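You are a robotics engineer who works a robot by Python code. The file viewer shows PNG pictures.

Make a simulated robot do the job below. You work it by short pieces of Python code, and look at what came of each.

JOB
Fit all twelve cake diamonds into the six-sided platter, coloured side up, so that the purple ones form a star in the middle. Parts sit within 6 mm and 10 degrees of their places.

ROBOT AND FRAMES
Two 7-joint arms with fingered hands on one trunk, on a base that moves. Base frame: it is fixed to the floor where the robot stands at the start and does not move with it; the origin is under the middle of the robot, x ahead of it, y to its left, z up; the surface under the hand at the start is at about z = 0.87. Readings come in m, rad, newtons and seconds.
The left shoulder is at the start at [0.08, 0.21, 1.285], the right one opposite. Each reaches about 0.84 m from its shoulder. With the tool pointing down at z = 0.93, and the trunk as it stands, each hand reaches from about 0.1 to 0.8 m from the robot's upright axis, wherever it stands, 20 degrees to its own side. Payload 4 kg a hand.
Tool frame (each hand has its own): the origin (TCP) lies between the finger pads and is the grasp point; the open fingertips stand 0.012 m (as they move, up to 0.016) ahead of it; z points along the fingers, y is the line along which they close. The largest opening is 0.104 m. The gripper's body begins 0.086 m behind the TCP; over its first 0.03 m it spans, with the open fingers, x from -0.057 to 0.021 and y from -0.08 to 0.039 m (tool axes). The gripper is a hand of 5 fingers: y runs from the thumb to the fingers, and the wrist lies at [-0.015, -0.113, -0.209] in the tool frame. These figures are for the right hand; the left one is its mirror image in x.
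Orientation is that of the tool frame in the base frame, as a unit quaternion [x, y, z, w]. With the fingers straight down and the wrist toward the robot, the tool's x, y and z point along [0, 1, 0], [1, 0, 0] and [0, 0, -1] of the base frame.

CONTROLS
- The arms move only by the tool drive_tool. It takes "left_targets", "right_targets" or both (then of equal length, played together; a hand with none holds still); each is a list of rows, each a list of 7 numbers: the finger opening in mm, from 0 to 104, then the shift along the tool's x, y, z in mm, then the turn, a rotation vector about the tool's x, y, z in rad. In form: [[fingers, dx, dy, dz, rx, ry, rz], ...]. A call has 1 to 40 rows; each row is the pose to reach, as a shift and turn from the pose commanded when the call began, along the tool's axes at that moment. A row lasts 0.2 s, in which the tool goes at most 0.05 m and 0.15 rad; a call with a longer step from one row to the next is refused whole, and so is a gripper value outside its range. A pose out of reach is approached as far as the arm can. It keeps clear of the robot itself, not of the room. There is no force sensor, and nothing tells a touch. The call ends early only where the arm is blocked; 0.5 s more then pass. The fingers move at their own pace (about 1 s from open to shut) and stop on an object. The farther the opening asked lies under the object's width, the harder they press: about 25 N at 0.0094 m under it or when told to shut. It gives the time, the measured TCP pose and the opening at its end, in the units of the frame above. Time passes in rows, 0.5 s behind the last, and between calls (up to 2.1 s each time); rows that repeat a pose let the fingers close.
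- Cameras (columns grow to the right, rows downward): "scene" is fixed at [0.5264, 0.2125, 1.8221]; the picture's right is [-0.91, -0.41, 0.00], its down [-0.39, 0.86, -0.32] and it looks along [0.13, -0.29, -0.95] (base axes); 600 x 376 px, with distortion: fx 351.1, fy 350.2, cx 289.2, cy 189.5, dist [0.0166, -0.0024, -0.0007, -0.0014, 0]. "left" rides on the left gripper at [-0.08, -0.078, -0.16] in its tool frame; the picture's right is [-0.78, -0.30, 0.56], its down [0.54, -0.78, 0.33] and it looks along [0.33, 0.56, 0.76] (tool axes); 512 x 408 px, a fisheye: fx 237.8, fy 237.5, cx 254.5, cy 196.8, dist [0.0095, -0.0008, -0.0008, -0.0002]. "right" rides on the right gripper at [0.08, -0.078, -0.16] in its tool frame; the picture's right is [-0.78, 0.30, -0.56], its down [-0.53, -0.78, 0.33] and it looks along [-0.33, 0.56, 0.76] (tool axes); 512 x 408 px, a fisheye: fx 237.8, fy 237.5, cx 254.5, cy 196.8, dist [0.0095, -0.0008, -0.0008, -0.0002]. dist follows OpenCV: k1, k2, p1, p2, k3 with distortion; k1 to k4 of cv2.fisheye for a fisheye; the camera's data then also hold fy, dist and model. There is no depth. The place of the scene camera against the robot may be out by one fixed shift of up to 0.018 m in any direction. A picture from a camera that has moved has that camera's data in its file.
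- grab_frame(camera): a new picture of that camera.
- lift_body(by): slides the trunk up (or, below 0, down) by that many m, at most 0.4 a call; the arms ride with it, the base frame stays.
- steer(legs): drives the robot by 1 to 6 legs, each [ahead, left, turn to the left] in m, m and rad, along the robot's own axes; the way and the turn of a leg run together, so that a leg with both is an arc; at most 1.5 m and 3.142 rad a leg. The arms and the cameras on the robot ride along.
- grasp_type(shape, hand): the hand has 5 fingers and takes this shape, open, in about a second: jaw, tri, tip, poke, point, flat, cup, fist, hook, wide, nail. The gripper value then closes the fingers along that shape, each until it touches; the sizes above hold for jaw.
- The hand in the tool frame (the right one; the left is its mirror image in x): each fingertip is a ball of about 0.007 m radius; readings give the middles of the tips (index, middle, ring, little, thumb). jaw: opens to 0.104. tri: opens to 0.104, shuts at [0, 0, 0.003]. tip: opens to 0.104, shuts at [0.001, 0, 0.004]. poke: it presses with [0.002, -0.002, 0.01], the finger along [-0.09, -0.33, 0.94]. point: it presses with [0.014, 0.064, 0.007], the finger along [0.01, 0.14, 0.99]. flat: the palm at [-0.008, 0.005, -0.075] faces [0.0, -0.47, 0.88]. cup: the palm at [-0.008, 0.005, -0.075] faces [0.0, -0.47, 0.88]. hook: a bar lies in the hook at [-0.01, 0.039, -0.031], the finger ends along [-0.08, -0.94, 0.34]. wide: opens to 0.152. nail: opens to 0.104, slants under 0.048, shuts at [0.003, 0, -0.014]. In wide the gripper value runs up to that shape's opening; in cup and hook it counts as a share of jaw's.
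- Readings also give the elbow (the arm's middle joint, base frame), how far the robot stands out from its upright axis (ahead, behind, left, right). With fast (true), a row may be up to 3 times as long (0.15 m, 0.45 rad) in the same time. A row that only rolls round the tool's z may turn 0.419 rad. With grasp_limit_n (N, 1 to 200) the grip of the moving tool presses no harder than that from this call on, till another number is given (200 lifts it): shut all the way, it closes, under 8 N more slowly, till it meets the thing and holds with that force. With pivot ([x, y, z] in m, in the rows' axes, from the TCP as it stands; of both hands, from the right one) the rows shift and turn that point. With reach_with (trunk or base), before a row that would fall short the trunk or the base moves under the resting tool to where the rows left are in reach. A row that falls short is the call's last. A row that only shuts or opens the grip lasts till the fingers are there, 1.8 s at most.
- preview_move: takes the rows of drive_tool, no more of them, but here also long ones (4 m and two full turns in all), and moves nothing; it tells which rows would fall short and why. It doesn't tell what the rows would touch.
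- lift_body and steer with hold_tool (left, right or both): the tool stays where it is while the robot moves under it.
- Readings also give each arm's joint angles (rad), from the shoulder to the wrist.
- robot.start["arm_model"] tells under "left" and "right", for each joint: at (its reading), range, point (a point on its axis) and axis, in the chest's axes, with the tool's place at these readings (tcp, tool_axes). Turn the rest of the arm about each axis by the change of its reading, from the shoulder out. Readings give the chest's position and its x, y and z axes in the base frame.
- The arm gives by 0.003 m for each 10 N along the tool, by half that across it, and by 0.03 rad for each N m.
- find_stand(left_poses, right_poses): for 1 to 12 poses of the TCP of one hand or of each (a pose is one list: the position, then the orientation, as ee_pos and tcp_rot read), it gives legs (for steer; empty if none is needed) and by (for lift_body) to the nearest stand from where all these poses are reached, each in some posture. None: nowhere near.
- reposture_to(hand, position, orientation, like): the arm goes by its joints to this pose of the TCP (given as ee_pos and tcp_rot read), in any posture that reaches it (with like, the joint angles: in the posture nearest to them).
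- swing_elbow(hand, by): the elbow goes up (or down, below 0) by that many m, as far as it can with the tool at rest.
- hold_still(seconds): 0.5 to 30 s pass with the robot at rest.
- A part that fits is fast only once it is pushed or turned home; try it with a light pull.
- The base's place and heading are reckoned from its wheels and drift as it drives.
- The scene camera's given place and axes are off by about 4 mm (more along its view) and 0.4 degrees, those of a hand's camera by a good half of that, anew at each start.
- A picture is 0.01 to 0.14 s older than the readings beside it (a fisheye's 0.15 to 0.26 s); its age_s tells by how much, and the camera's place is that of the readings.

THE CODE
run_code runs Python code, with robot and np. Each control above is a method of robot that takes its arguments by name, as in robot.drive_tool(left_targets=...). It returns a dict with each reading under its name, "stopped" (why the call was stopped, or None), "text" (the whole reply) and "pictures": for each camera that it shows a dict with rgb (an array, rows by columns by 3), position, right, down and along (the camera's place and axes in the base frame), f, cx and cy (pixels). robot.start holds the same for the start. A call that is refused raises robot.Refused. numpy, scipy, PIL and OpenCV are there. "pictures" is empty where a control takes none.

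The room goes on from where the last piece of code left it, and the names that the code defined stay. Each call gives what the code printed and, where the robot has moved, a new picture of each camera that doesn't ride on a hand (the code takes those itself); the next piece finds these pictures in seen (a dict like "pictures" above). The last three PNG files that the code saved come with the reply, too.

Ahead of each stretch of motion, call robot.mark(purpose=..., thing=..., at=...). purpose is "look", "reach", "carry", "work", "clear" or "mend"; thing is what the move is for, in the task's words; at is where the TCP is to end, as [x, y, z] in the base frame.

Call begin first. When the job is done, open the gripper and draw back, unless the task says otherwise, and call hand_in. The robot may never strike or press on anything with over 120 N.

Request:
begin()

```text
The code runs in /workdir/runs/start0.
clock: 0.0
left_ee_pos: [0.5097, 0.1707, 1.1158]
left_tcp_rot: [0.707, 0.707, 0.0, -0.001]
left_grip_width: 0.1037
left_shape: jaw
left_fingertips: [[-0.0055, 0.0589, 0.002], [0.0117, 0.0595, 0.0043], [0.0283, 0.0602, 0.0003], [0.0426, 0.0571, -0.0189], [0.0, -0.0586, 0.0023]]
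left_joint angles: [-0.063, 0.752, -0.014, 1.897, -0.04, -2.002, 0.047]
left_elbow: [0.2713, 0.1975, 1.0528]
right_ee_pos: [0.5332, -0.2547, 1.1631]
right_tcp_rot: [0.707, 0.707, 0.0, -0.001]
right_grip_width: 0.1037
right_shape: jaw
right_fingertips: [[0.0054, 0.0584, 0.0028], [-0.0113, 0.0596, 0.0039], [-0.0283, 0.0591, 0.0], [-0.0426, 0.0575, -0.0195], [-0.0002, -0.0594, 0.0013]]
right_joint angles: [0.438, 0.983, -0.335, 1.756, 0.408, -2.0, 0.155]
right_elbow: [0.2933, -0.3123, 1.1036]
trunk travel left (down, up): [-0.66, 0.18]
robot x, y, heading: [0.0002, -0.0003, 0.005]
stands out: [0.609, 0.27, 0.278, 0.379]
chest position: [0.0049, 0.0008, 1.2854]
chest axes: [[1.0, 0.0, -0.0029], [0.0, 1.0, 0.0004], [0.0029, -0.0004, 1.0]]
at 0 s; pictures: scene
```

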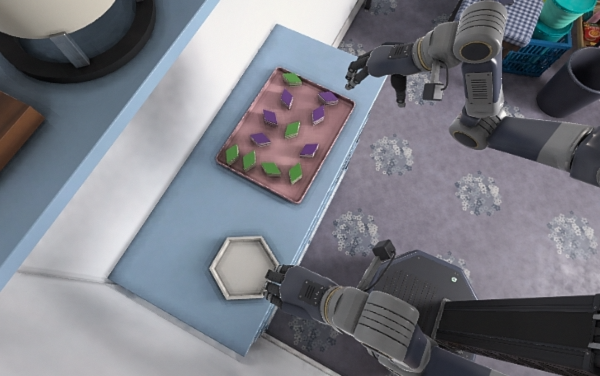

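```python
import numpy as np, cv2
from PIL import Image
print(robot.start.keys())
for k,v in robot.start.items():
    if k not in('pictures','text'): print(k,v)
P={}
for c in ['scene','left','right']:
    r=robot.grab_frame(camera=c)
    p=r['pictures'][c]; P[c]=p
    print(c,{k:v for k,v in p.items() if k!='rgb'})
im=Image.fromarray(P['scene']['rgb']).crop((190,50,380,320)).resize((950,1350),Image.BICUBIC); im.save('s.png')
for c in ['left','right']:
    Image.fromarray(P[c]['rgb']).resize((1024,816),Image.BICUBIC).save(c+'.png')
```

```text
dict_keys(['stopped', 'text', 'clock', 'left_ee_pos', 'left_tcp_rot', 'left_grip_width', 'left_shape', 'left_fingertips', 'left_joint angles', 'left_elbow', 'right_ee_pos', 'right_tcp_rot', 'right_grip_width', 'right_shape', 'right_fingertips', 'right_joint angles', 'right_elbow', 'trunk travel left (down, up)', 'robot x, y, heading', 'stands out', 'chest position', 'chest axes', 'pictures', 'arm_model'])
stopped None
clock 0.0
left_ee_pos [0.5097, 0.1707, 1.1158]
left_tcp_rot [0.707, 0.707, 0.0, -0.001]
left_grip_width 0.1037
left_shape jaw
left_fingertips [[-0.0055, 0.0589, 0.002], [0.0117, 0.0595, 0.0043], [0.0283, 0.0602, 0.0003], [0.0426, 0.0571, -0.0189], [0.0, -0.0586, 0.0023]]
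left_joint angles [-0.063, 0.752, -0.014, 1.897, -0.04, -2.002, 0.047]
left_elbow [0.2713, 0.1975, 1.0528]
right_ee_pos [0.5332, -0.2547, 1.1631]
right_tcp_rot [0.707, 0.707, 0.0, -0.001]
right_grip_width 0.1037
right_shape jaw
right_fingertips [[0.0054, 0.0584, 0.0028], [-0.0113, 0.0596, 0.0039], [-0.0283, 0.0591, 0.0], [-0.0426, 0.0575, -0.0195], [-0.0002, -0.0594, 0.0013]]
right_joint angles [0.438, 0.983, -0.335, 1.756, 0.408, -2.0, 0.155]
right_elbow [0.2933, -0.3123, 1.1036]
trunk travel left (down, up) [-0.66, 0.18]
robot x, y, heading [0.0002, -0.0003, 0.005]
stands out [0.609, 0.27, 0.278, 0.379]
chest position [0.0049, 0.0008, 1.2854]
chest axes [[1.0, 0.0, -0.0029], [0.0, 1.0, 0.0004], [0.0029, -0.0004, 1.0]]
arm_model {'left': {'at': [-0.06336, 0.75154, -0.01431, 1.89752, -0.04032, -2.00277, 0.04782], 'range': [[-1.8675, 1.8675], [-1.15192, 2.16421], [-2.56563, 2.56563], [0.03491, 2.56563], [-2.86234, 2.86234], [-2.00713, 2.00713], [-3.00197, 3.00197]], 'point': [[0.0761, 0.2106, 0.0702], [0.0763, 0.2105, 0.0002], [0.1378, 0.2066, -0.0653], [0.2668, 0.1987, -0.2321], [0.2942, 0.1957, -0.1379], [0.3898, 0.187, 0.0421], [0.4322, 0.1869, -0.0136]], 'axis': [[-0.0029, 0.0004, 1.0], [-0.0634, -0.998, 0.0002], [-0.6835, 0.0436, 0.7287], [-0.0737, -0.9972, -0.0095], [-0.4685, 0.0431, -0.8824], [-0.0381, -0.9989, -0.0285], [-0.6055, 0.0004, 0.7959]], 'slides': [False, False, False, False, False, False, False], 'tcp': [0.5042, 0.1719, -0.1666], 'tool_axes': [[0.0, 1.0, -0.0004], [1.0, 0.0, 0.0046], [0.0046, -0.0004, -1.0]]}, 'right': {'at': [0.43895, 0.98245, -0.33528, 1.75632, 0.40928, -2.00067, 0.15464], 'range': [[-1.8675, 1.8675], [-1.15192, 2.16421], [-2.56563, 2.56563], [0.03491, 2.56563], [-2.86234, 2.86234], [-2.00713, 2.00713], [-3.00197, 3.00197]], 'point':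 [[0.0761, -0.2094, 0.0704], [0.0763, -0.2095, 0.0004], [0.1442, -0.2413, -0.0493], [0.2905, -0.3171, -0.1811], [0.3178, -0.2971, -0.0891], [0.4121, -0.2686, 0.0895], [0.4545, -0.2686, 0.0338]], 'axis': [[0.0029, -0.0004, -1.0], [-0.425, -0.9052, -0.0008], [0.7546, -0.3538, -0.5526], [-0.2369, -0.9323, 0.2734], [0.4623, 0.1393, 0.8757], [0.1227, -0.9881, 0.0924], [0.6056, 0.0008, -0.7958]], 'slides': [False, False, False, False, False, False, False], 'tcp': [0.5265, -0.2534, -0.1191], 'tool_axes': [[-0.0002, 1.0, 0.0008], [1.0, 0.0002, 0.0048], [0.0048, 0.0008, -1.0]]}}
scene {'position': array([0.5264, 0.2125, 1.8221]), 'right': array([-0.9108, -0.413 ,  0.    ]), 'down': array([-0.3909,  0.8621, -0.3225]), 'along': array([ 0.1332, -0.2937, -0.9466]), 'f': 351.1, 'cx': 289.2, 'cy': 189.5, 'fy': 350.2, 'dist': array([ 0.0166, -0.0024, -0.0007, -0.0014,  0.    ]), 'model': 'radial', 'age_s': 0.095}
left {'position': array([0.4332, 0.0905, 1.2757]), 'right': array([-0.2965, -0.7762, -0.5564]), 'down': array([-0.7775,  0.5345, -0.3314]), 'along': array([ 0.5547,  0.3344, -0.7619]), 'f': 237.8, 'cx': 254.5, 'cy': 196.8, 'fy': 237.5, 'dist': array([ 0.0095, -0.0008, -0.0008, -0.0002]), 'model': 'fisheye', 'age_s': 0.194}
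right {'position': array([ 0.4568, -0.1735,  1.323 ]), 'right': array([ 0.2956, -0.7769,  0.5558]), 'down': array([-0.7777, -0.5336, -0.3322]), 'along': array([ 0.5546, -0.3342, -0.762 ]), 'f': 237.8, 'cx': 254.5, 'cy': 196.8, 'fy': 237.5, 'dist': array([ 0.0095, -0.0008, -0.0008, -0.0002]), 'model': 'fisheye', 'age_s': 0.175}
at 0 s; pictures: s.png, left.png, right.png
```

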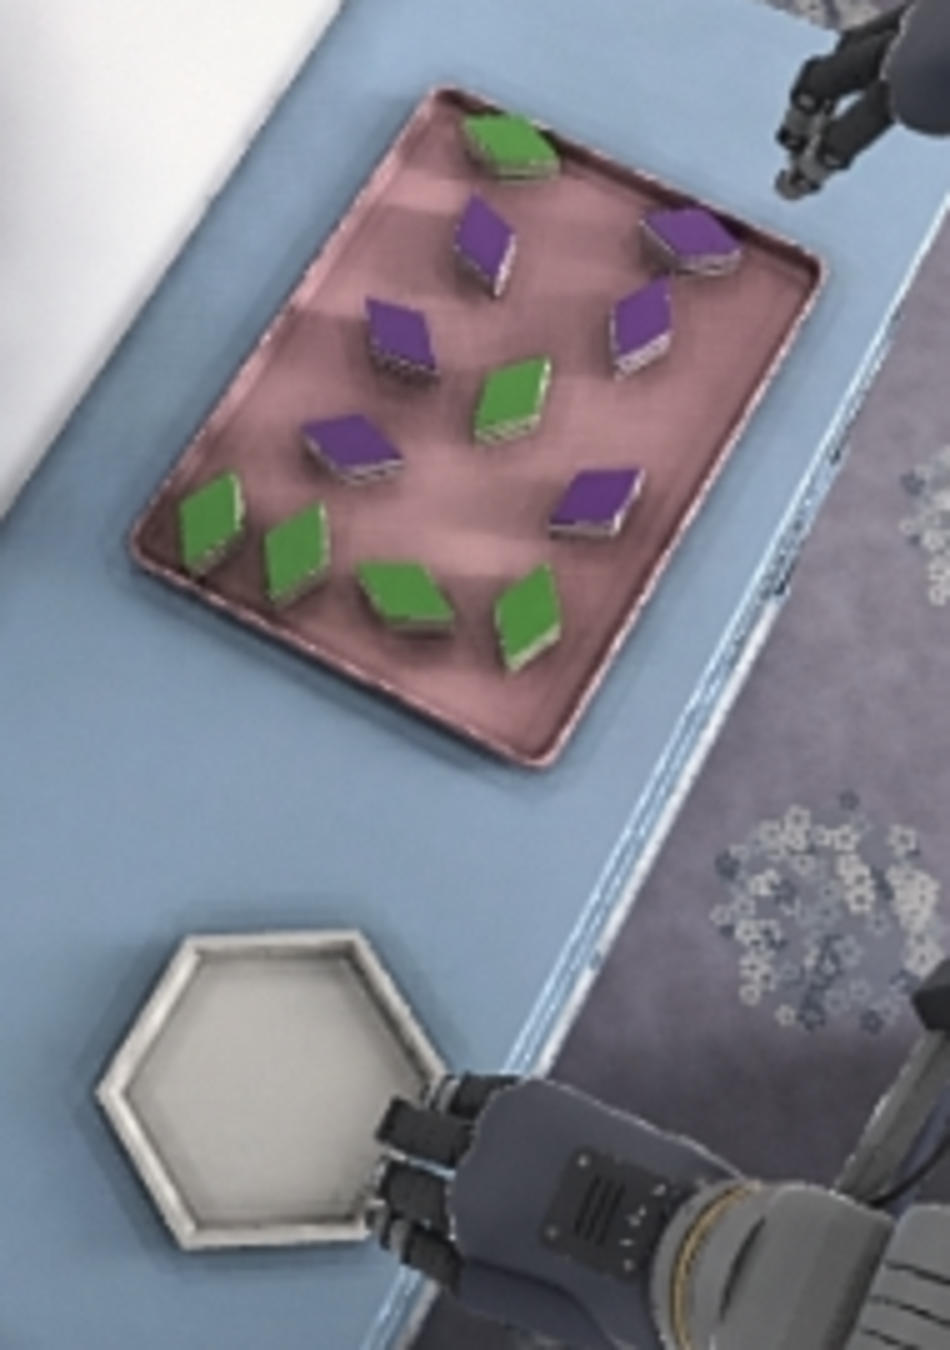

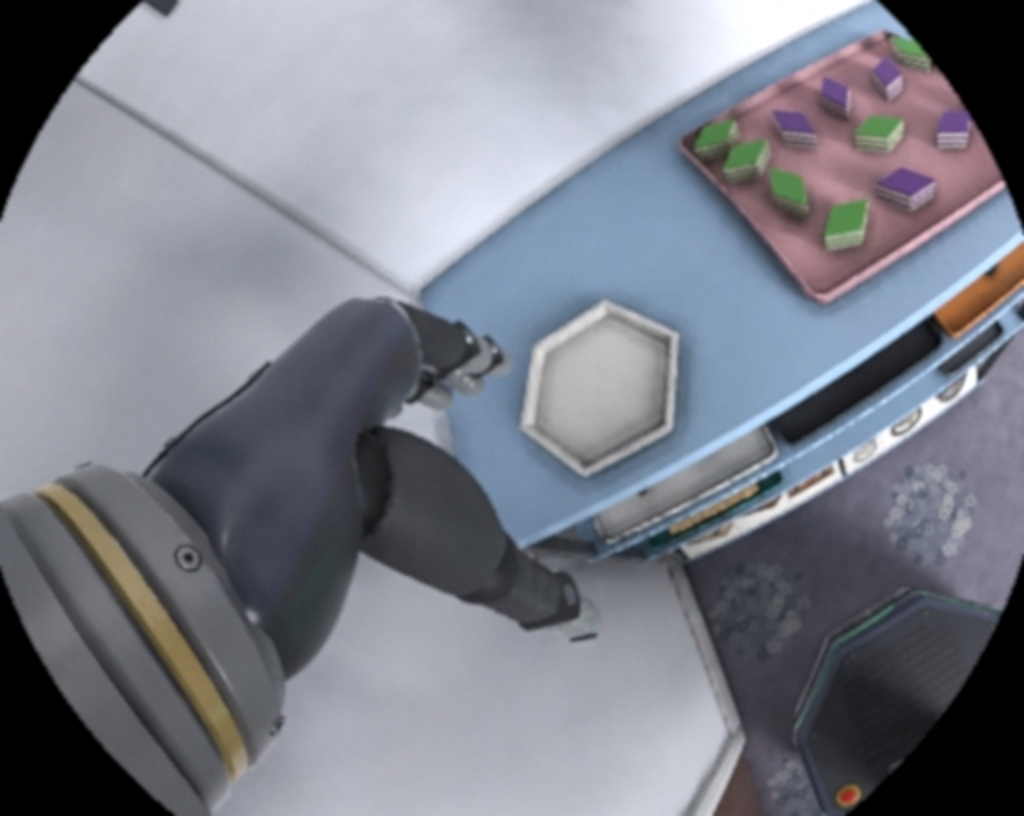

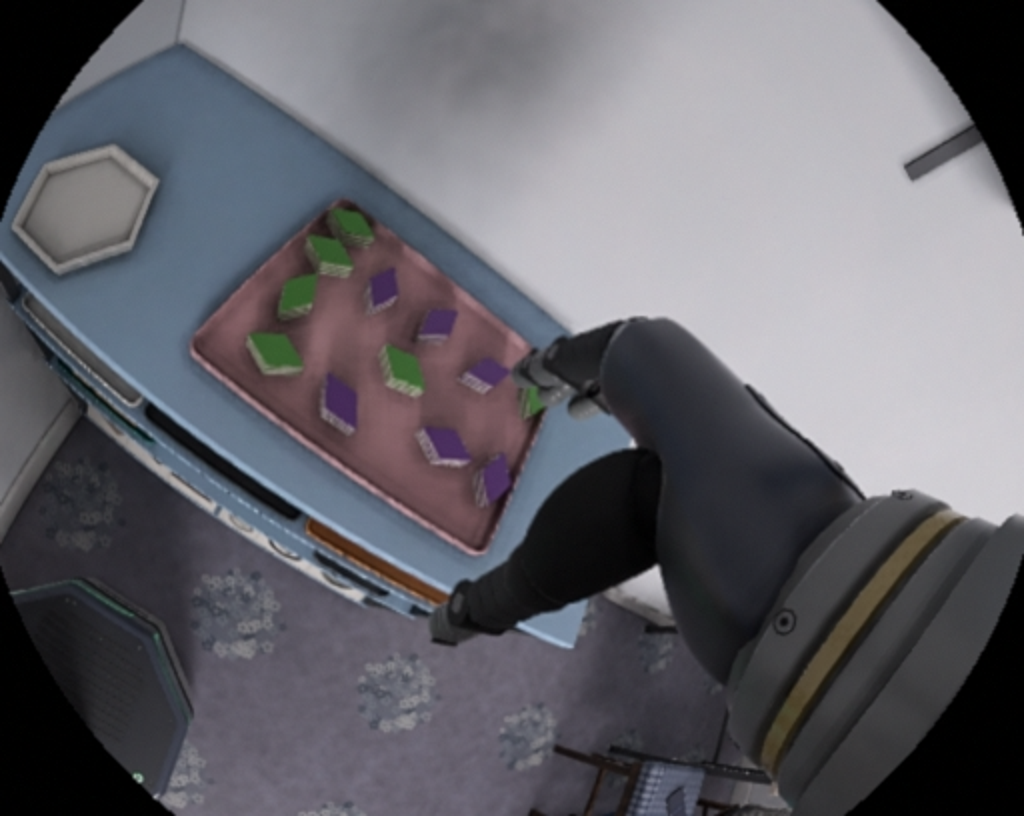

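```python
from scipy.spatial.transform import Rotation as Rot
from scipy.optimize import least_squares
def grab(c,n=6):
    acc=0
    for i in range(n):
        p=robot.grab_frame(camera=c)['pictures'][c]
        acc=acc+p['rgb'].astype(np.float32)
    p=dict(p); p['img']=acc/n; p['rgb']=np.clip(acc/n+.5,0,255).astype(np.uint8)
    return p
def camR(p):
    M=np.array([p['right'],p['down'],p['along']],float)
    u,s,vt=np.linalg.svd(M); return u@vt
def proj(p,X):
    X=np.asarray(X,float); sh=X.shape[:-1]
    Y=(X.reshape(-1,3)-p['position'])@camR(p).T
    d=p['dist']
    if p['model']=='fisheye':
        r=np.hypot(Y[:,0],Y[:,1])+1e-12; th=np.arctan2(r,Y[:,2])
        td=th*(1+d[0]*th**2+d[1]*th**4+d[2]*th**6+d[3]*th**8)
        x=Y[:,0]/r*td;y=Y[:,1]/r*td
    else:
        a=Y[:,0]/Y[:,2];b=Y[:,1]/Y[:,2];r2=a*a+b*b
        k=1+d[0]*r2+d[1]*r2**2+d[4]*r2**3
        x=a*k+2*d[2]*a*b+d[3]*(r2+2*a*a); y=b*k+d[2]*(r2+2*b*b)+2*d[3]*a*b
    return np.stack([p['f']*x+p['cx'],p['fy']*y+p['cy']],-1).reshape(sh+(2,))
def ray(p,uv):
    uv=np.asarray(uv,float).reshape(-1,2)
    x=(uv[:,0]-p['cx'])/p['f'];y=(uv[:,1]-p['cy'])/p['fy'];d=p['dist']
    if p['model']=='fisheye':
        td=np.hypot(x,y)+1e-12;th=td.copy()
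        for i in range(10): th=td/(1+d[0]*th**2+d[1]*th**4+d[2]*th**6+d[3]*th**8)
        v=np.stack([x/td*np.sin(th),y/td*np.sin(th),np.cos(th)],-1)
    else:
        a,b=x.copy(),y.copy()
        for i in range(10):
            r2=a*a+b*b;k=1+d[0]*r2+d[1]*r2**2+d[4]*r2**3
            a,b=(x-2*d[2]*a*b-d[3]*(r2+2*a*a))/k,(y-d[2]*(r2+2*b*b)-2*d[3]*a*b)/k
        v=np.stack([a,b,np.ones_like(a)],-1); v/=np.linalg.norm(v,axis=1)[:,None]
    return v@camR(p)
def onz(p,uv,z):
    v=ray(p,uv); t=(z-p['position'][2])/v[:,2]; return p['position']+v*t[:,None]
def topview(p,z,xr,yr,s=2000):
    # picture up = +x, left = +y
    xs=xr[1]-np.arange(int((xr[1]-xr[0])*s))/s; ys=yr[1]-np.arange(int((yr[1]-yr[0])*s))/s
    X,Y=np.meshgrid(xs,ys,indexing='ij')
    uv=proj(p,np.stack([X,Y,np.full_like(X,z)],-1)).astype(np.float32)
    return cv2.remap(p['rgb'],uv[...,0],uv[...,1],cv2.INTER_CUBIC)
def gridded(im,xr,yr,s=2000,step=0.05):
    im=im.copy()
    for x in np.arange(np.ceil(xr[0]/step)*step,xr[1],step):
        r=int(round((xr[1]-x)*s)); cv2.line(im,(0,r),(12,r),(255,255,0),1); cv2.putText(im,'%.2f'%x,(14,r+4),0,0.4,(255,255,0),1)
        for y in np.arange(np.ceil(yr[0]/step)*step,yr[1],step):
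            c=int(round((yr[1]-y)*s)); cv2.circle(im,(c,r),1,(255,255,0),-1)
    for y in np.arange(np.ceil(yr[0]/step)*step,yr[1],step):
        c=int(round((yr[1]-y)*s)); cv2.putText(im,'%.2f'%y,(c-15,12),0,0.4,(255,255,0),1)
    return im
P0={c:grab(c,10) for c in ['scene','left','right']}
xr=(0.42,0.92);yr=(-0.45,0.35)
for c in P0:
    Image.fromarray(gridded(topview(P0[c],0.89,xr,yr,1800),xr,yr,1800)).save('t_'+c+'.png')
print(robot.grab_frame(camera='scene')['text'])
```

```text
taken
at 0 s; pictures: t_scene.png, t_left.png, t_right.png
```

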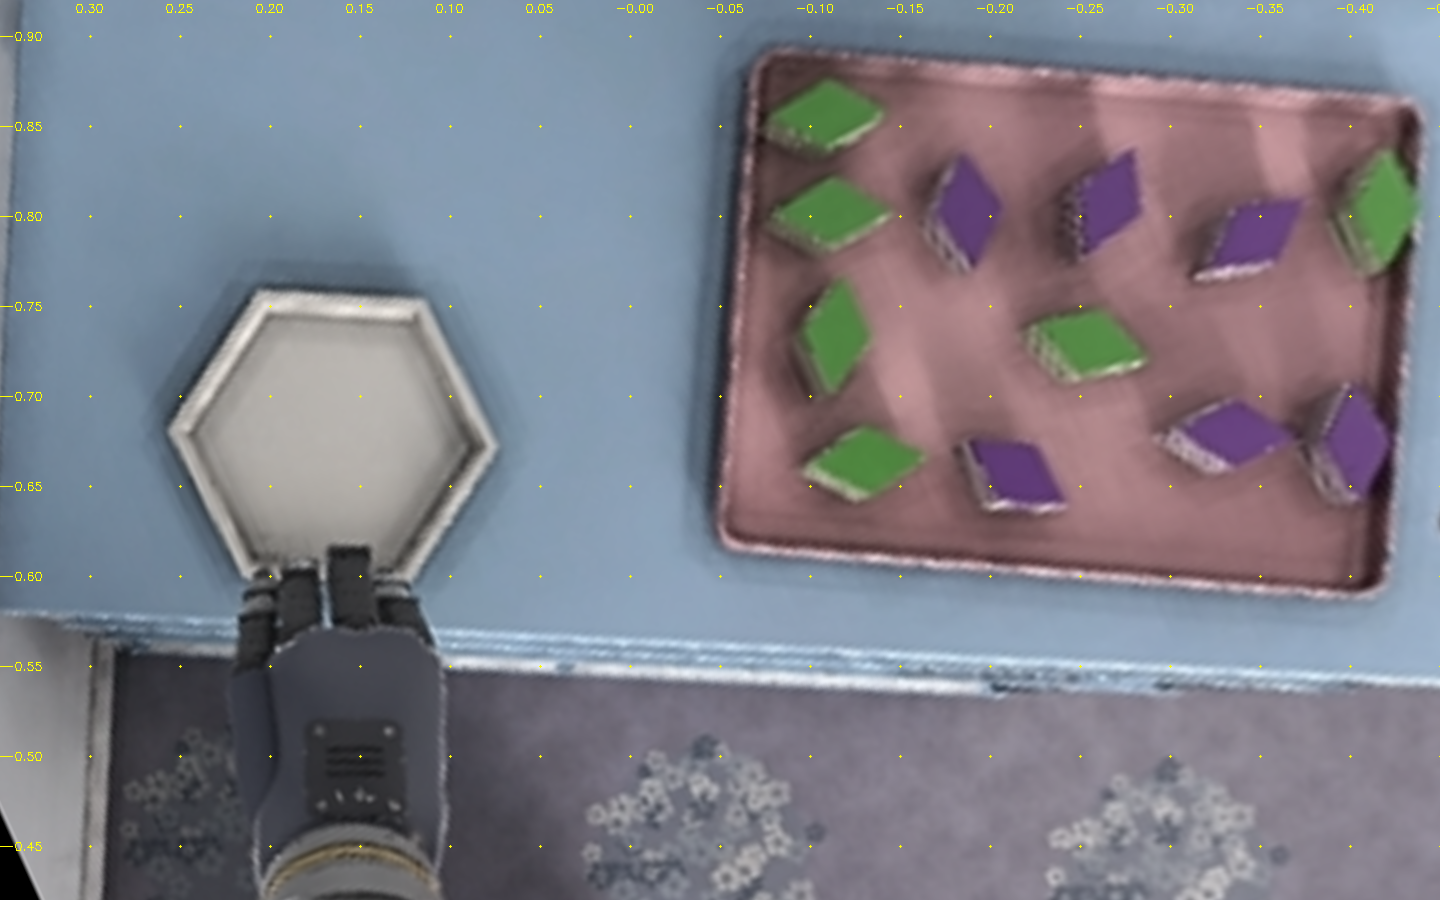

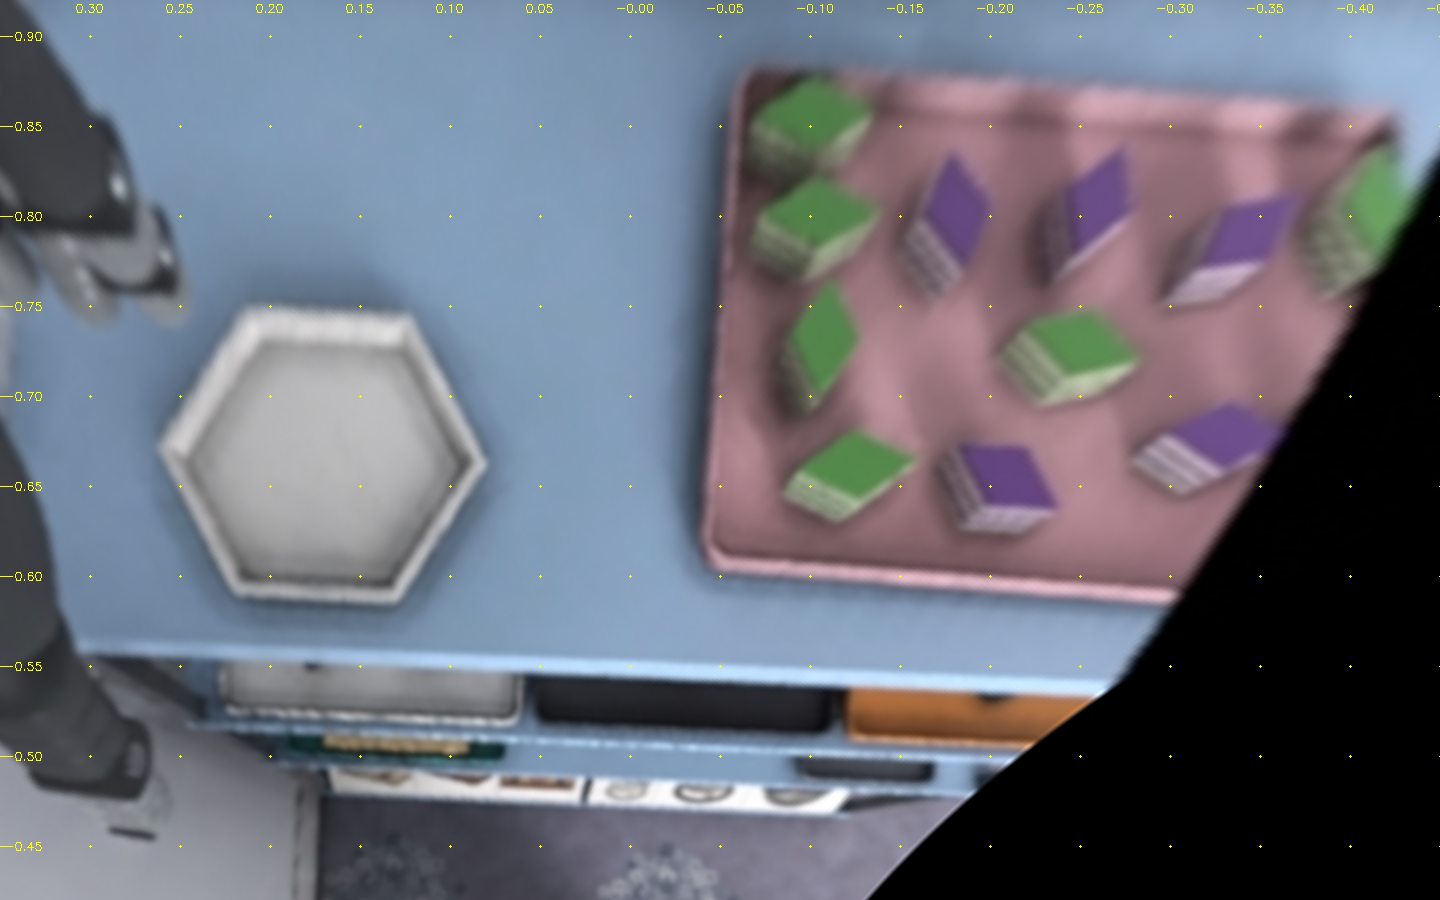

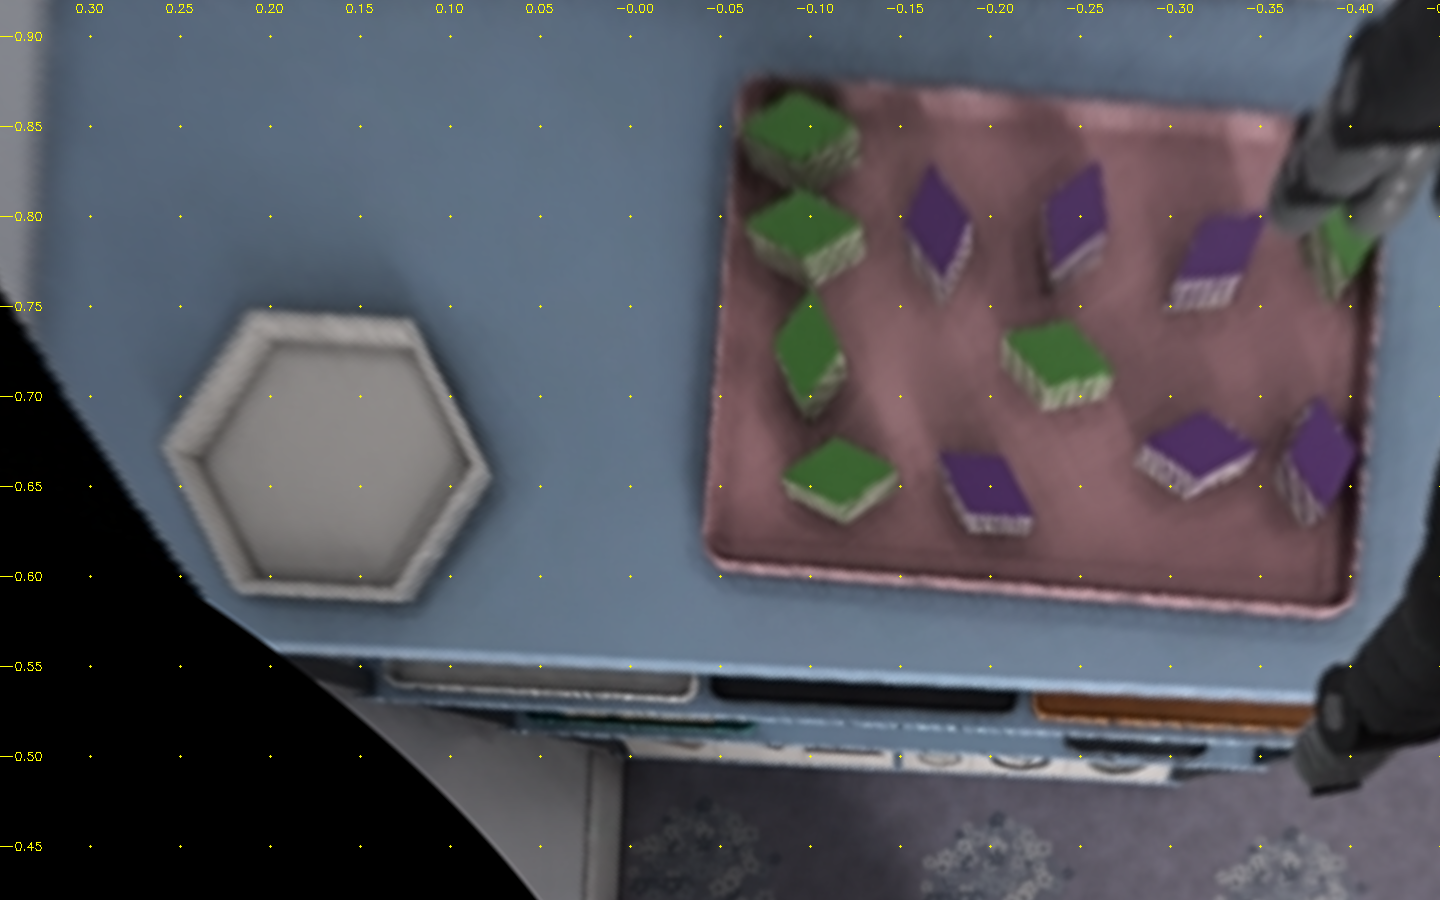

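```python
def crop(p,box,k,name,gain=1.0):
    a=np.clip(p['img']*gain,0,255).astype(np.uint8)
    im=Image.fromarray(a).crop(box); im=im.resize((im.width*k,im.height*k),Image.BICUBIC); im.save(name); return im
crop(P0['right'],(90,90,290,290),6,'a.png',1.5)
crop(P0['left'],(245,135,355,250),10,'b.png',1.0)
crop(P0['left'],(335,10,505,160),7,'c.png',1.1)
```

```text
at 0 s; pictures: a.png, b.png, c.png
```

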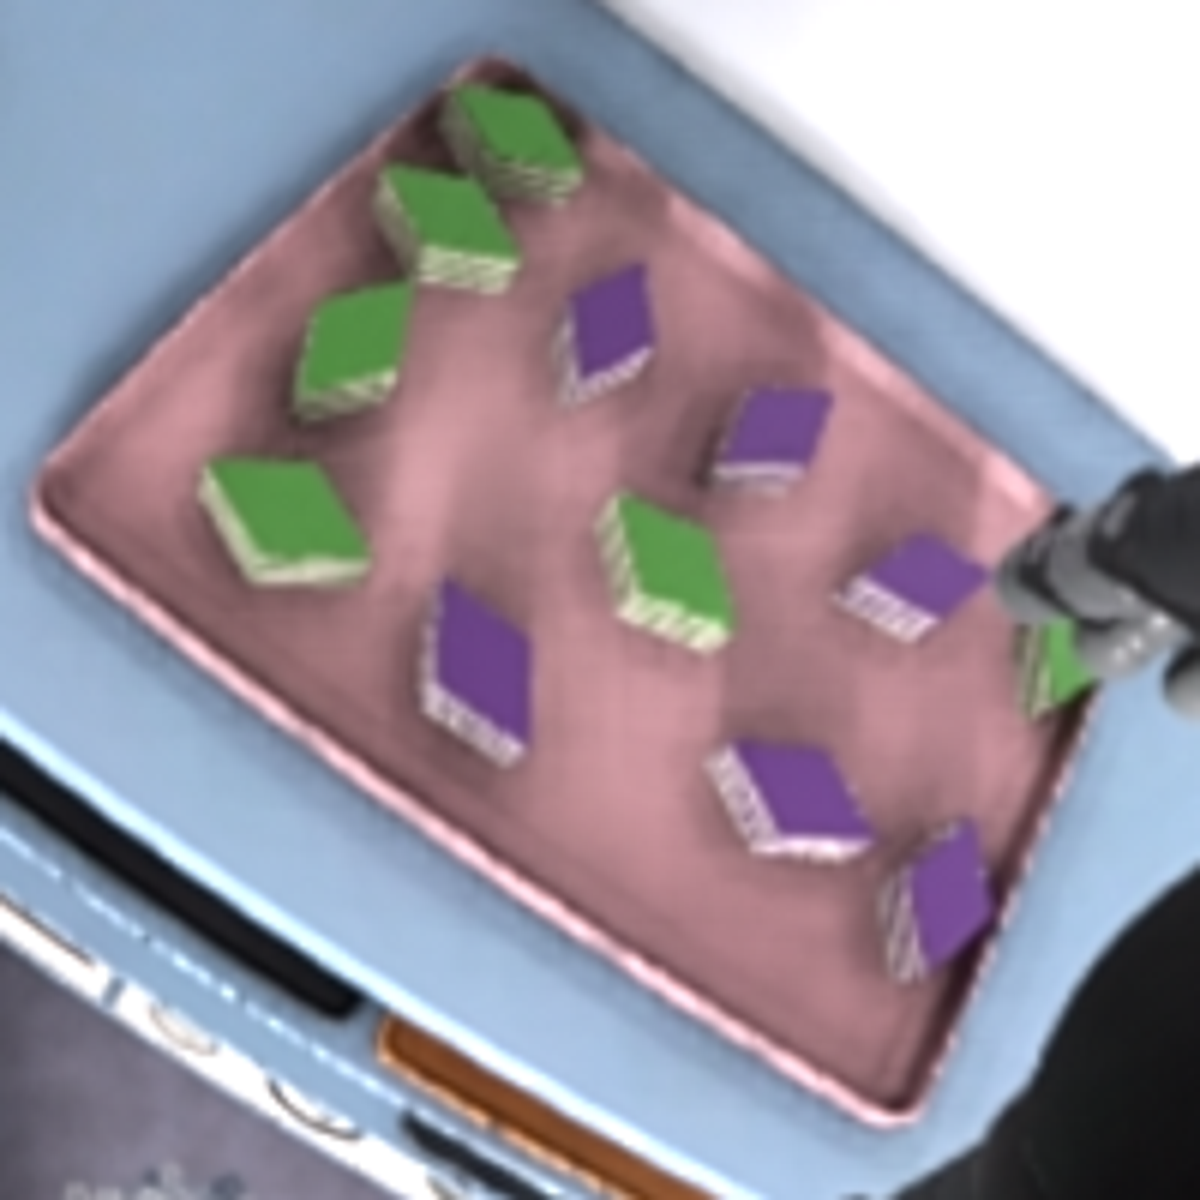

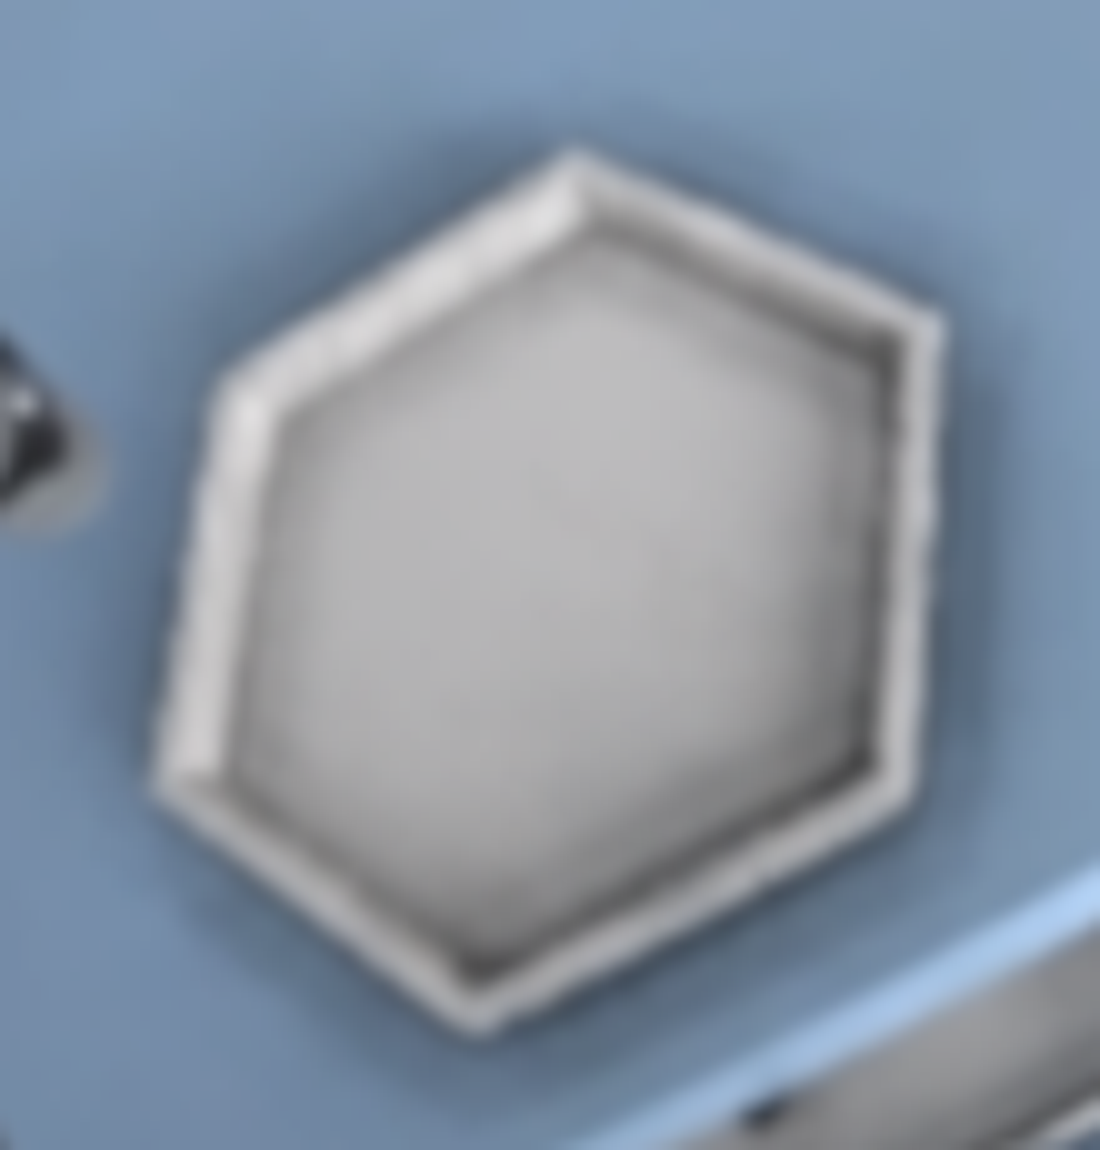

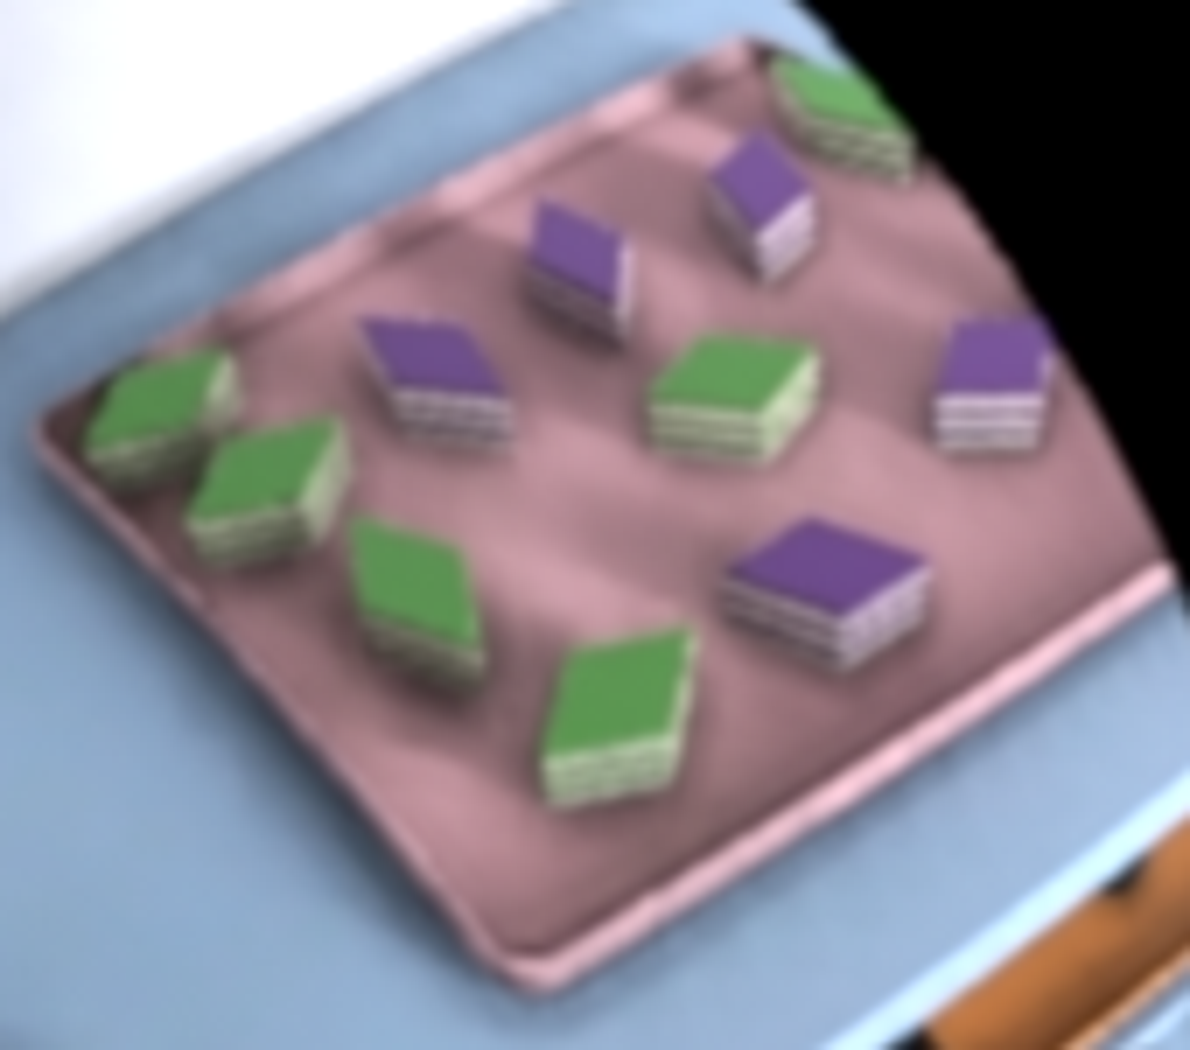

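```python
from scipy.ndimage import map_coordinates
def samp(p,uv):
    uv=np.asarray(uv);sh=uv.shape[:-1];u=uv.reshape(-1,2)
    return np.stack([map_coordinates(p['img'][...,k],[u[:,1],u[:,0]],order=1,mode='nearest') for k in range(3)],-1).reshape(sh+(3,))
def rh(x,y,a,z,L,W):
    c,s=np.cos(a),np.sin(a)
    q=np.array([[L/2,0],[0,W/2],[-L/2,0],[0,-W/2]])
    return np.c_[x+q[:,0]*c-q[:,1]*s,y+q[:,0]*s+q[:,1]*c,np.full(4,z)]
def colmask(im,col):
    f=im.astype(float)+3;r,g,b=f[...,0],f[...,1],f[...,2]
    if col=='G': return (g/r>1.35)&(g/b>1.35)
    return (b/g>1.5)&(r/g>1.2)&(b/r>1.1)
def blobs(p,z,xr,yr,s=2000):
    im=topview(p,z,xr,yr,s);out=[]
    for col in 'GP':
        m=cv2.morphologyEx(colmask(im,col).astype(np.uint8),cv2.MORPH_OPEN,np.ones((7,7),np.uint8))
        n,lab,st,ce=cv2.connectedComponentsWithStats(m)
        for i in range(1,n):
            if st[i,4]<0.0005*s*s: continue
            rr,cc=np.nonzero(lab==i);X=np.c_[xr[1]-rr/s,yr[1]-cc/s];mu=X.mean(0)
            w,v=np.linalg.eigh(np.cov((X-mu).T));a=np.arctan2(v[1,1],v[0,1]);a=(a+np.pi/2)%np.pi-np.pi/2
            out.append((col,mu[0],mu[1],a,st[i,4]/s/s*1e6))
    return out
B={c:blobs(P0[c],0.893,(0.58,0.9),(-0.45,-0.04)) for c in P0}
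for c in B:
    print(c)
    for b in sorted(B[c],key=lambda b:(b[0],round(b[2],2),b[1])): print('  %s %.4f %.4f %.1f %.0f'%(b[0],b[1],b[2],np.degrees(b[3]),b[4]))
def edgepts(p,V,col,rng=2.5,n=9,lo=0.15,hi=0.85):
    # V: 3D corners of the top face.  returns list of (edge, uv)
    cen=V.mean(0); inner=cen+(V-cen)*0.4
    S=samp(p,proj(p,np.vstack([inner,cen,(inner+np.roll(inner,1,0))/2])))
    ok=colmask(S,col)
    if ok.sum()<3: return []
    c0=np.median(S[ok],0); out=[]; cu=proj(p,cen)
    ts=np.arange(-rng-1.5,rng+1.51,0.1)
    for e in range(len(V)):
        A,Bq=V[e],V[(e+1)%len(V)]
        for f in np.linspace(lo,hi,n):
            u=proj(p,A+(Bq-A)*f);t=proj(p,A+(Bq-A)*(f+0.01))-u;t/=np.linalg.norm(t);nn=np.array([t[1],-t[0]])
            if nn@(u-cu)<0: nn=-nn
            if np.hypot(u[0]-256,u[1]-204)>262 and p['model']=='fisheye': continue
            pr=samp(p,u+ts[:,None]*nn); d=np.linalg.norm(pr-c0,axis=1)
            if d[:8].mean()>0.18*np.linalg.norm(c0): continue
            idx=np.nonzero(d>0.16*np.linalg.norm(c0)+d[:5].mean())[0]
            if len(idx)==0: continue
            i0=idx[0]; i1=min(len(d),i0+18); dm=d[i0:i1].max()
            if i0>len(d)-12: continue
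            j=np.nonzero(d>=dm/2)[0][0]
            if j==0: continue
            tt=ts[j-1]+0.1*(dm/2-d[j-1])/(d[j]-d[j-1])
            out.append((e,u+tt*nn))
    return out
def edgeres(p,V,E,rays=None):
    if len(E)==0: return np.zeros(0)
    e=np.array([q[0] for q in E]); R=ray(p,np.array([q[1] for q in E]))
    A=V-p['position'];N=np.cross(A,np.roll(A,-1,0));N/=np.linalg.norm(N,axis=1)[:,None]
    sg=-np.sign(N@A.mean(0))
    return (R*N[e]).sum(1)*sg[e]*p['f']
def pert(p,d):
    q=dict(p);R=Rot.from_rotvec(d[3:6]).as_matrix()
    q['position']=p['position']+d[:3]
    for k in('right','down','along'): q[k]=R@p[k]
    return q
```

```text
scene
  G 0.8030 -0.4184 -0.9 1037
  G 0.7293 -0.2541 73.0 927
  G 0.6638 -0.1306 -86.0 980
  G 0.7334 -0.1134 -4.7 934
  G 0.8017 -0.1107 90.0 940
  G 0.8556 -0.1083 -87.1 958
  P 0.6731 -0.4022 7.7 1088
  P 0.7893 -0.3456 -54.8 950
  P 0.6788 -0.3341 85.3 974
  P 0.8072 -0.2640 -23.2 904
  P 0.6567 -0.2131 55.1 936
  P 0.8026 -0.1864 6.4 944
left
  G 0.7981 -0.4170 19.6 1176
  G 0.7265 -0.2473 71.8 881
  G 0.6595 -0.1231 -85.6 1014
  G 0.7290 -0.1059 -5.2 944
  G 0.7986 -0.1023 86.7 991
  G 0.8532 -0.0991 88.9 1008
  P 0.7879 -0.3399 -54.2 946
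  P 0.6761 -0.3323 86.6 1190
  P 0.8050 -0.2567 -26.9 935
  P 0.6535 -0.2069 56.8 1044
  P 0.8000 -0.1797 7.9 944
right
  G 0.7213 -0.2373 71.1 996
  G 0.6562 -0.1161 -87.6 1052
  G 0.7252 -0.0986 -3.4 1014
  G 0.7934 -0.0961 88.1 1057
  G 0.8470 -0.0934 -87.6 1108
  P 0.6661 -0.3837 7.1 1166
  P 0.7804 -0.3275 -52.3 945
  P 0.6711 -0.3159 87.4 1028
  P 0.7983 -0.2468 -22.7 952
  P 0.6491 -0.1972 54.8 1024
  P 0.7941 -0.1704 7.5 976
at 0 s; pictures: none, as the robot has not moved
```

```python
names=['G0','G1','G2','G3','G4','G5','P0','P1','P2','P3','P4','P5']
init={'G0':(0.847,-0.093,-88),'G1':(0.7934,-0.096,88),'G2':(0.7252,-0.0986,-4),'G3':(0.6562,-0.116,-87),'G4':(0.7213,-0.237,72),'G5':(0.794,-0.398,-1),
'P0':(0.794,-0.170,7),'P1':(0.798,-0.247,-23),'P2':(0.780,-0.3275,-54),'P3':(0.649,-0.197,55),'P4':(0.671,-0.316,86),'P5':(0.666,-0.384,7)}
L0,W0=0.060,0.0346
def fit1(p,col,x,y,a,z,L,W,it=3,rng=2.5):
    v=np.array([x,y,a])
    for i in range(it):
        E=edgepts(p,rh(*v,z,L,W),col,rng)
        if len(E)<8 or len(set(e[0] for e in E))<2: return v,[],9
        r=least_squares(lambda w:edgeres(p,rh(*w,z,L,W),E),v,loss='soft_l1',f_scale=0.3,x_scale=[1e-3,1e-3,0.03]);v=r.x
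    return v,E,np.sqrt(np.mean(r.fun**2))
obs={}
for c in P0:
    for n in names:
        x,y,a=init[n]
        cand=[b for b in B[c] if b[0]==n[0] and np.hypot(b[1]-x,b[2]-y)<0.03]
        if not cand or (n=='G5' and c=='left'): continue
        v,E,rm=fit1(P0[c],n[0],cand[0][1],cand[0][2],np.radians(a),0.893,L0,W0)
        obs[c,n]=E; print(c,n,np.round(v[:2],4),round(np.degrees(v[2]),1),len(E),round(rm,2))
cams=['scene','left','right']
def unpack(w):
    return w[:36].reshape(12,3),w[36],w[37],w[38],w[39:57].reshape(3,6),w[57:60]
def res(w):
    Q,z,L,W,D,bi=unpack(w);out=[]
    pc={c:pert(P0[c],D[i]) for i,c in enumerate(cams)}
    for (c,n),E in obs.items():
        out.append((edgeres(pc[c],rh(*Q[names.index(n)],z,L,W),E)-bi[cams.index(c)])/0.5)
    out.append(D[0]/np.array([.01]*3+[.007]*3));out.append(D[1]/np.array([.002]*3+[.004]*3));out.append(D[2]/np.array([.002]*3+[.004]*3));out.append(bi/0.15)
    return np.concatenate(out)
w0=np.r_[np.array([[init[n][0],init[n][1],np.radians(init[n][2])] for n in names]).ravel(),0.893,L0,W0,np.zeros(21)]
r=least_squares(res,w0,loss='soft_l1',x_scale='jac')
Q,z,L,W,D,bi=unpack(r.x);print(z,L,W,np.round(D,4),bi,np.sqrt(np.mean(r.fun**2)))
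for n,q in zip(names,Q): print(n,np.round(q[:2],4),round(np.degrees(q[2]),1))
```

```text
scene G0 [ 0.8561 -0.1084] -88.3 34 0.41
scene G1 [ 0.8021 -0.111 ] 92.0 34 0.42
scene G2 [ 0.7341 -0.1142] -5.6 33 0.6
scene G3 [ 0.6641 -0.1313] -83.9 34 0.46
scene G4 [ 0.7299 -0.254 ] 72.6 33 0.35
scene G5 [ 0.806 -0.419] 5.7 31 0.63
scene P0 [ 0.8024 -0.1875] 0.9 33 0.8
scene P1 [ 0.8081 -0.2659] -22.1 34 0.6
scene P2 [ 0.7901 -0.3475] -49.2 34 0.62
scene P3 [ 0.6575 -0.2141] 53.8 32 0.51
scene P4 [ 0.6792 -0.3339] 89.7 34 0.51
scene P5 [ 0.6723 -0.4026] -6.5 30 0.74
left G0 [ 0.8537 -0.1002] -93.2 30 0.6
left G1 [ 0.7987 -0.1026] 86.9 33 0.6
left G2 [ 0.7306 -0.1067] -4.1 34 0.45
left G3 [ 0.66   -0.1233] -86.4 36 0.47
left G4 [ 0.7269 -0.2468] 70.5 33 0.49
left P0 [ 0.8004 -0.179 ] 1.2 31 0.61
left P1 [ 0.8074 -0.2593] -20.0 35 0.17
left P2 [ 0.7881 -0.3409] -50.6 36 0.61
left P3 [ 0.6538 -0.2083] 53.0 32 0.52
left P4 [ 0.6759 -0.3244] 86.0 16 0.25
right G0 [ 0.848  -0.0948] -93.8 31 0.55
right G1 [ 0.7933 -0.096 ] 85.7 33 0.66
right G2 [ 0.7262 -0.0987] -5.8 36 0.5
right G3 [ 0.6562 -0.116 ] -84.6 35 0.71
right G4 [ 0.7218 -0.237 ] 73.8 33 0.53
right P0 [ 0.7951 -0.1702] 7.5 36 0.55
right P1 [ 0.7985 -0.2467] -28.7 36 0.67
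right P2 [ 0.7807 -0.3281] -52.2 34 0.54
right P3 [ 0.649 -0.198] 57.6 35 0.63
right P4 [ 0.6709 -0.316 ] 87.3 34 0.52
right P5 [ 0.6665 -0.3834] 5.8 35 0.81
0.8977046699692712 0.06259604586444543 0.03554796045586883 [[-0.0046 -0.0027 -0.0015  0.0146  0.0041  0.0016]
 [-0.0001  0.0001 -0.0013  0.0092  0.0011 -0.0007]
 [ 0.0003  0.      0.0014  0.0009  0.0011 -0.0001]] [0.20390481 0.14945627 0.28804465] 0.5425413522234078
G0 [ 0.844  -0.0934] -88.4
G1 [ 0.7906 -0.0958] 90.6
G2 [ 0.7237 -0.0989] -4.9
G3 [ 0.6547 -0.1159] -86.0
G4 [ 0.7193 -0.2361] 72.7
G5 [ 0.7924 -0.3963] 0.9
P0 [ 0.7916 -0.17  ] 6.1
P1 [ 0.7961 -0.2462] -23.5
P2 [ 0.7781 -0.3267] -52.9
P3 [ 0.648 -0.197] 55.8
P4 [ 0.6693 -0.3144] 87.7
P5 [ 0.6641 -0.3808] 2.7
at 0 s; pictures: none, as the robot has not moved
```

```python
PC={c:pert(P0[c],D[i]) for i,c in enumerate(cams)}
xr=(0.56,0.78);yr=(0.06,0.28)
ims=[]
for c in cams:
    q=dict(PC[c]); im=topview(q,0.89,xr,yr,2400)
    im=np.clip((im.astype(float)-40)*255/(np.percentile(im,99.5)-40),0,255).astype(np.uint8)
    ims.append(gridded(im,xr,yr,2400,0.02))
Image.fromarray(np.hstack(ims)).save('a.png')
import matplotlib; matplotlib.use('Agg'); import matplotlib.pyplot as plt
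fig,ax=plt.subplots(3,2,figsize=(14,12))
c0=np.array([0.666,0.168]);a0=np.radians(-2.5)
for k in range(6):
    a=a0+k*np.pi/3;n=np.array([np.cos(a),np.sin(a)]);t=np.array([-n[1],n[0]])
    rr=np.arange(0.045,0.1,0.00025)
    for c in cams:
        X=c0+rr[:,None,None]*n+np.linspace(-.025,.025,21)[None,:,None]*t
        X=np.concatenate([X,np.full(X.shape[:2]+(1,),0.89)],-1)
        S=samp(PC[c],proj(PC[c],X)).mean(1)
        v=PC[c]['position']-np.r_[c0+0.07*n,0.89]
        ax[k%3,k//3].plot(rr*1e3,S[:,0],label='%s tan=%.2f'%(c,-(v[:2]@n)/v[2]))
    ax[k%3,k//3].legend();ax[k%3,k//3].grid();ax[k%3,k//3].set_title('side %d'%(k*60))
plt.tight_layout();plt.savefig('b.png',dpi=90)
```

```text
Traceback (most recent call last):
  File "code6", line 10, in <module>
    import matplotlib; matplotlib.use('Agg'); import matplotlib.pyplot as plt
    ^^^^^^^^^^^^^^^^^
ModuleNotFoundError: No module named 'matplotlib'
at 0 s; pictures: a.png
```

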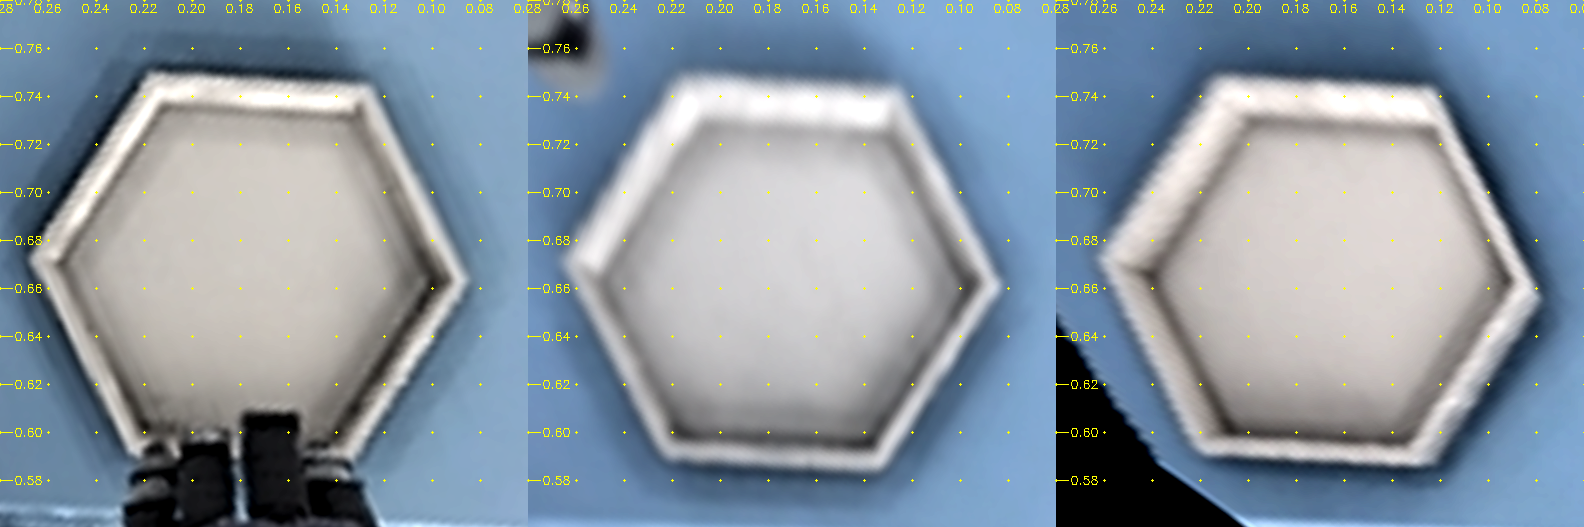

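```python
def plot(curves,xl,yl,title='',size=(700,380),xs=5):
    Wd,H=size;im=np.full((H,Wd,3),255,np.uint8)
    fx=lambda x:((np.asarray(x)-xl[0])/(xl[1]-xl[0])*Wd); fy=lambda y:(H-20-(np.asarray(y)-yl[0])/(yl[1]-yl[0])*(H-20))
    for x in np.arange(np.ceil(xl[0]/xs)*xs,xl[1],xs):
        cv2.line(im,(int(fx(x)),0),(int(fx(x)),H-20),(210,210,210),1);cv2.putText(im,'%g'%x,(int(fx(x))-8,H-5),0,0.4,(0,0,0),1)
    cols=[(200,0,0),(0,150,0),(0,0,220),(200,120,0),(150,0,150),(0,150,150)]
    for i,(x,y,l) in enumerate(curves):
        cv2.polylines(im,[(np.c_[fx(x),fy(y)]*16).astype(np.int32)],False,cols[i%6],1,cv2.LINE_AA,4);cv2.putText(im,l,(5,30+15*i),0,0.45,cols[i%6],1)
    cv2.putText(im,title,(5,14),0,0.45,(0,0,0),1);return im
def hexprof(PCs,c0,a0,z,name,rl=(50,95)):
    pan=[]
    for k in range(6):
        a=a0+k*np.pi/3;n=np.array([np.cos(a),np.sin(a)]);t=np.array([-n[1],n[0]])
        rr=np.arange(rl[0],rl[1],0.2)/1e3;cur=[]
        for c,p in PCs.items():
            X=c0+rr[:,None,None]*n+np.linspace(-.025,.025,21)[None,:,None]*t
            X=np.concatenate([X,np.full(X.shape[:2]+(1,),z)],-1)
            S=samp(p,proj(p,X)).mean(1)
            v=p['position']-np.r_[c0+0.07*n,z]
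            cur.append((rr*1e3,S[:,0],'%s tan=%.2f'%(c,-(v[:2]@n)/v[2])))
        pan.append(plot(cur,rl,(40,240),'side %d'%(k*60)))
    Image.fromarray(np.hstack([np.vstack(pan[:3]),np.vstack(pan[3:])])).save(name)
hexprof(PC,np.array([0.667,0.174]),np.radians(-2.7),0.887,'b.png')
```

```text
at 0 s; pictures: b.png
```

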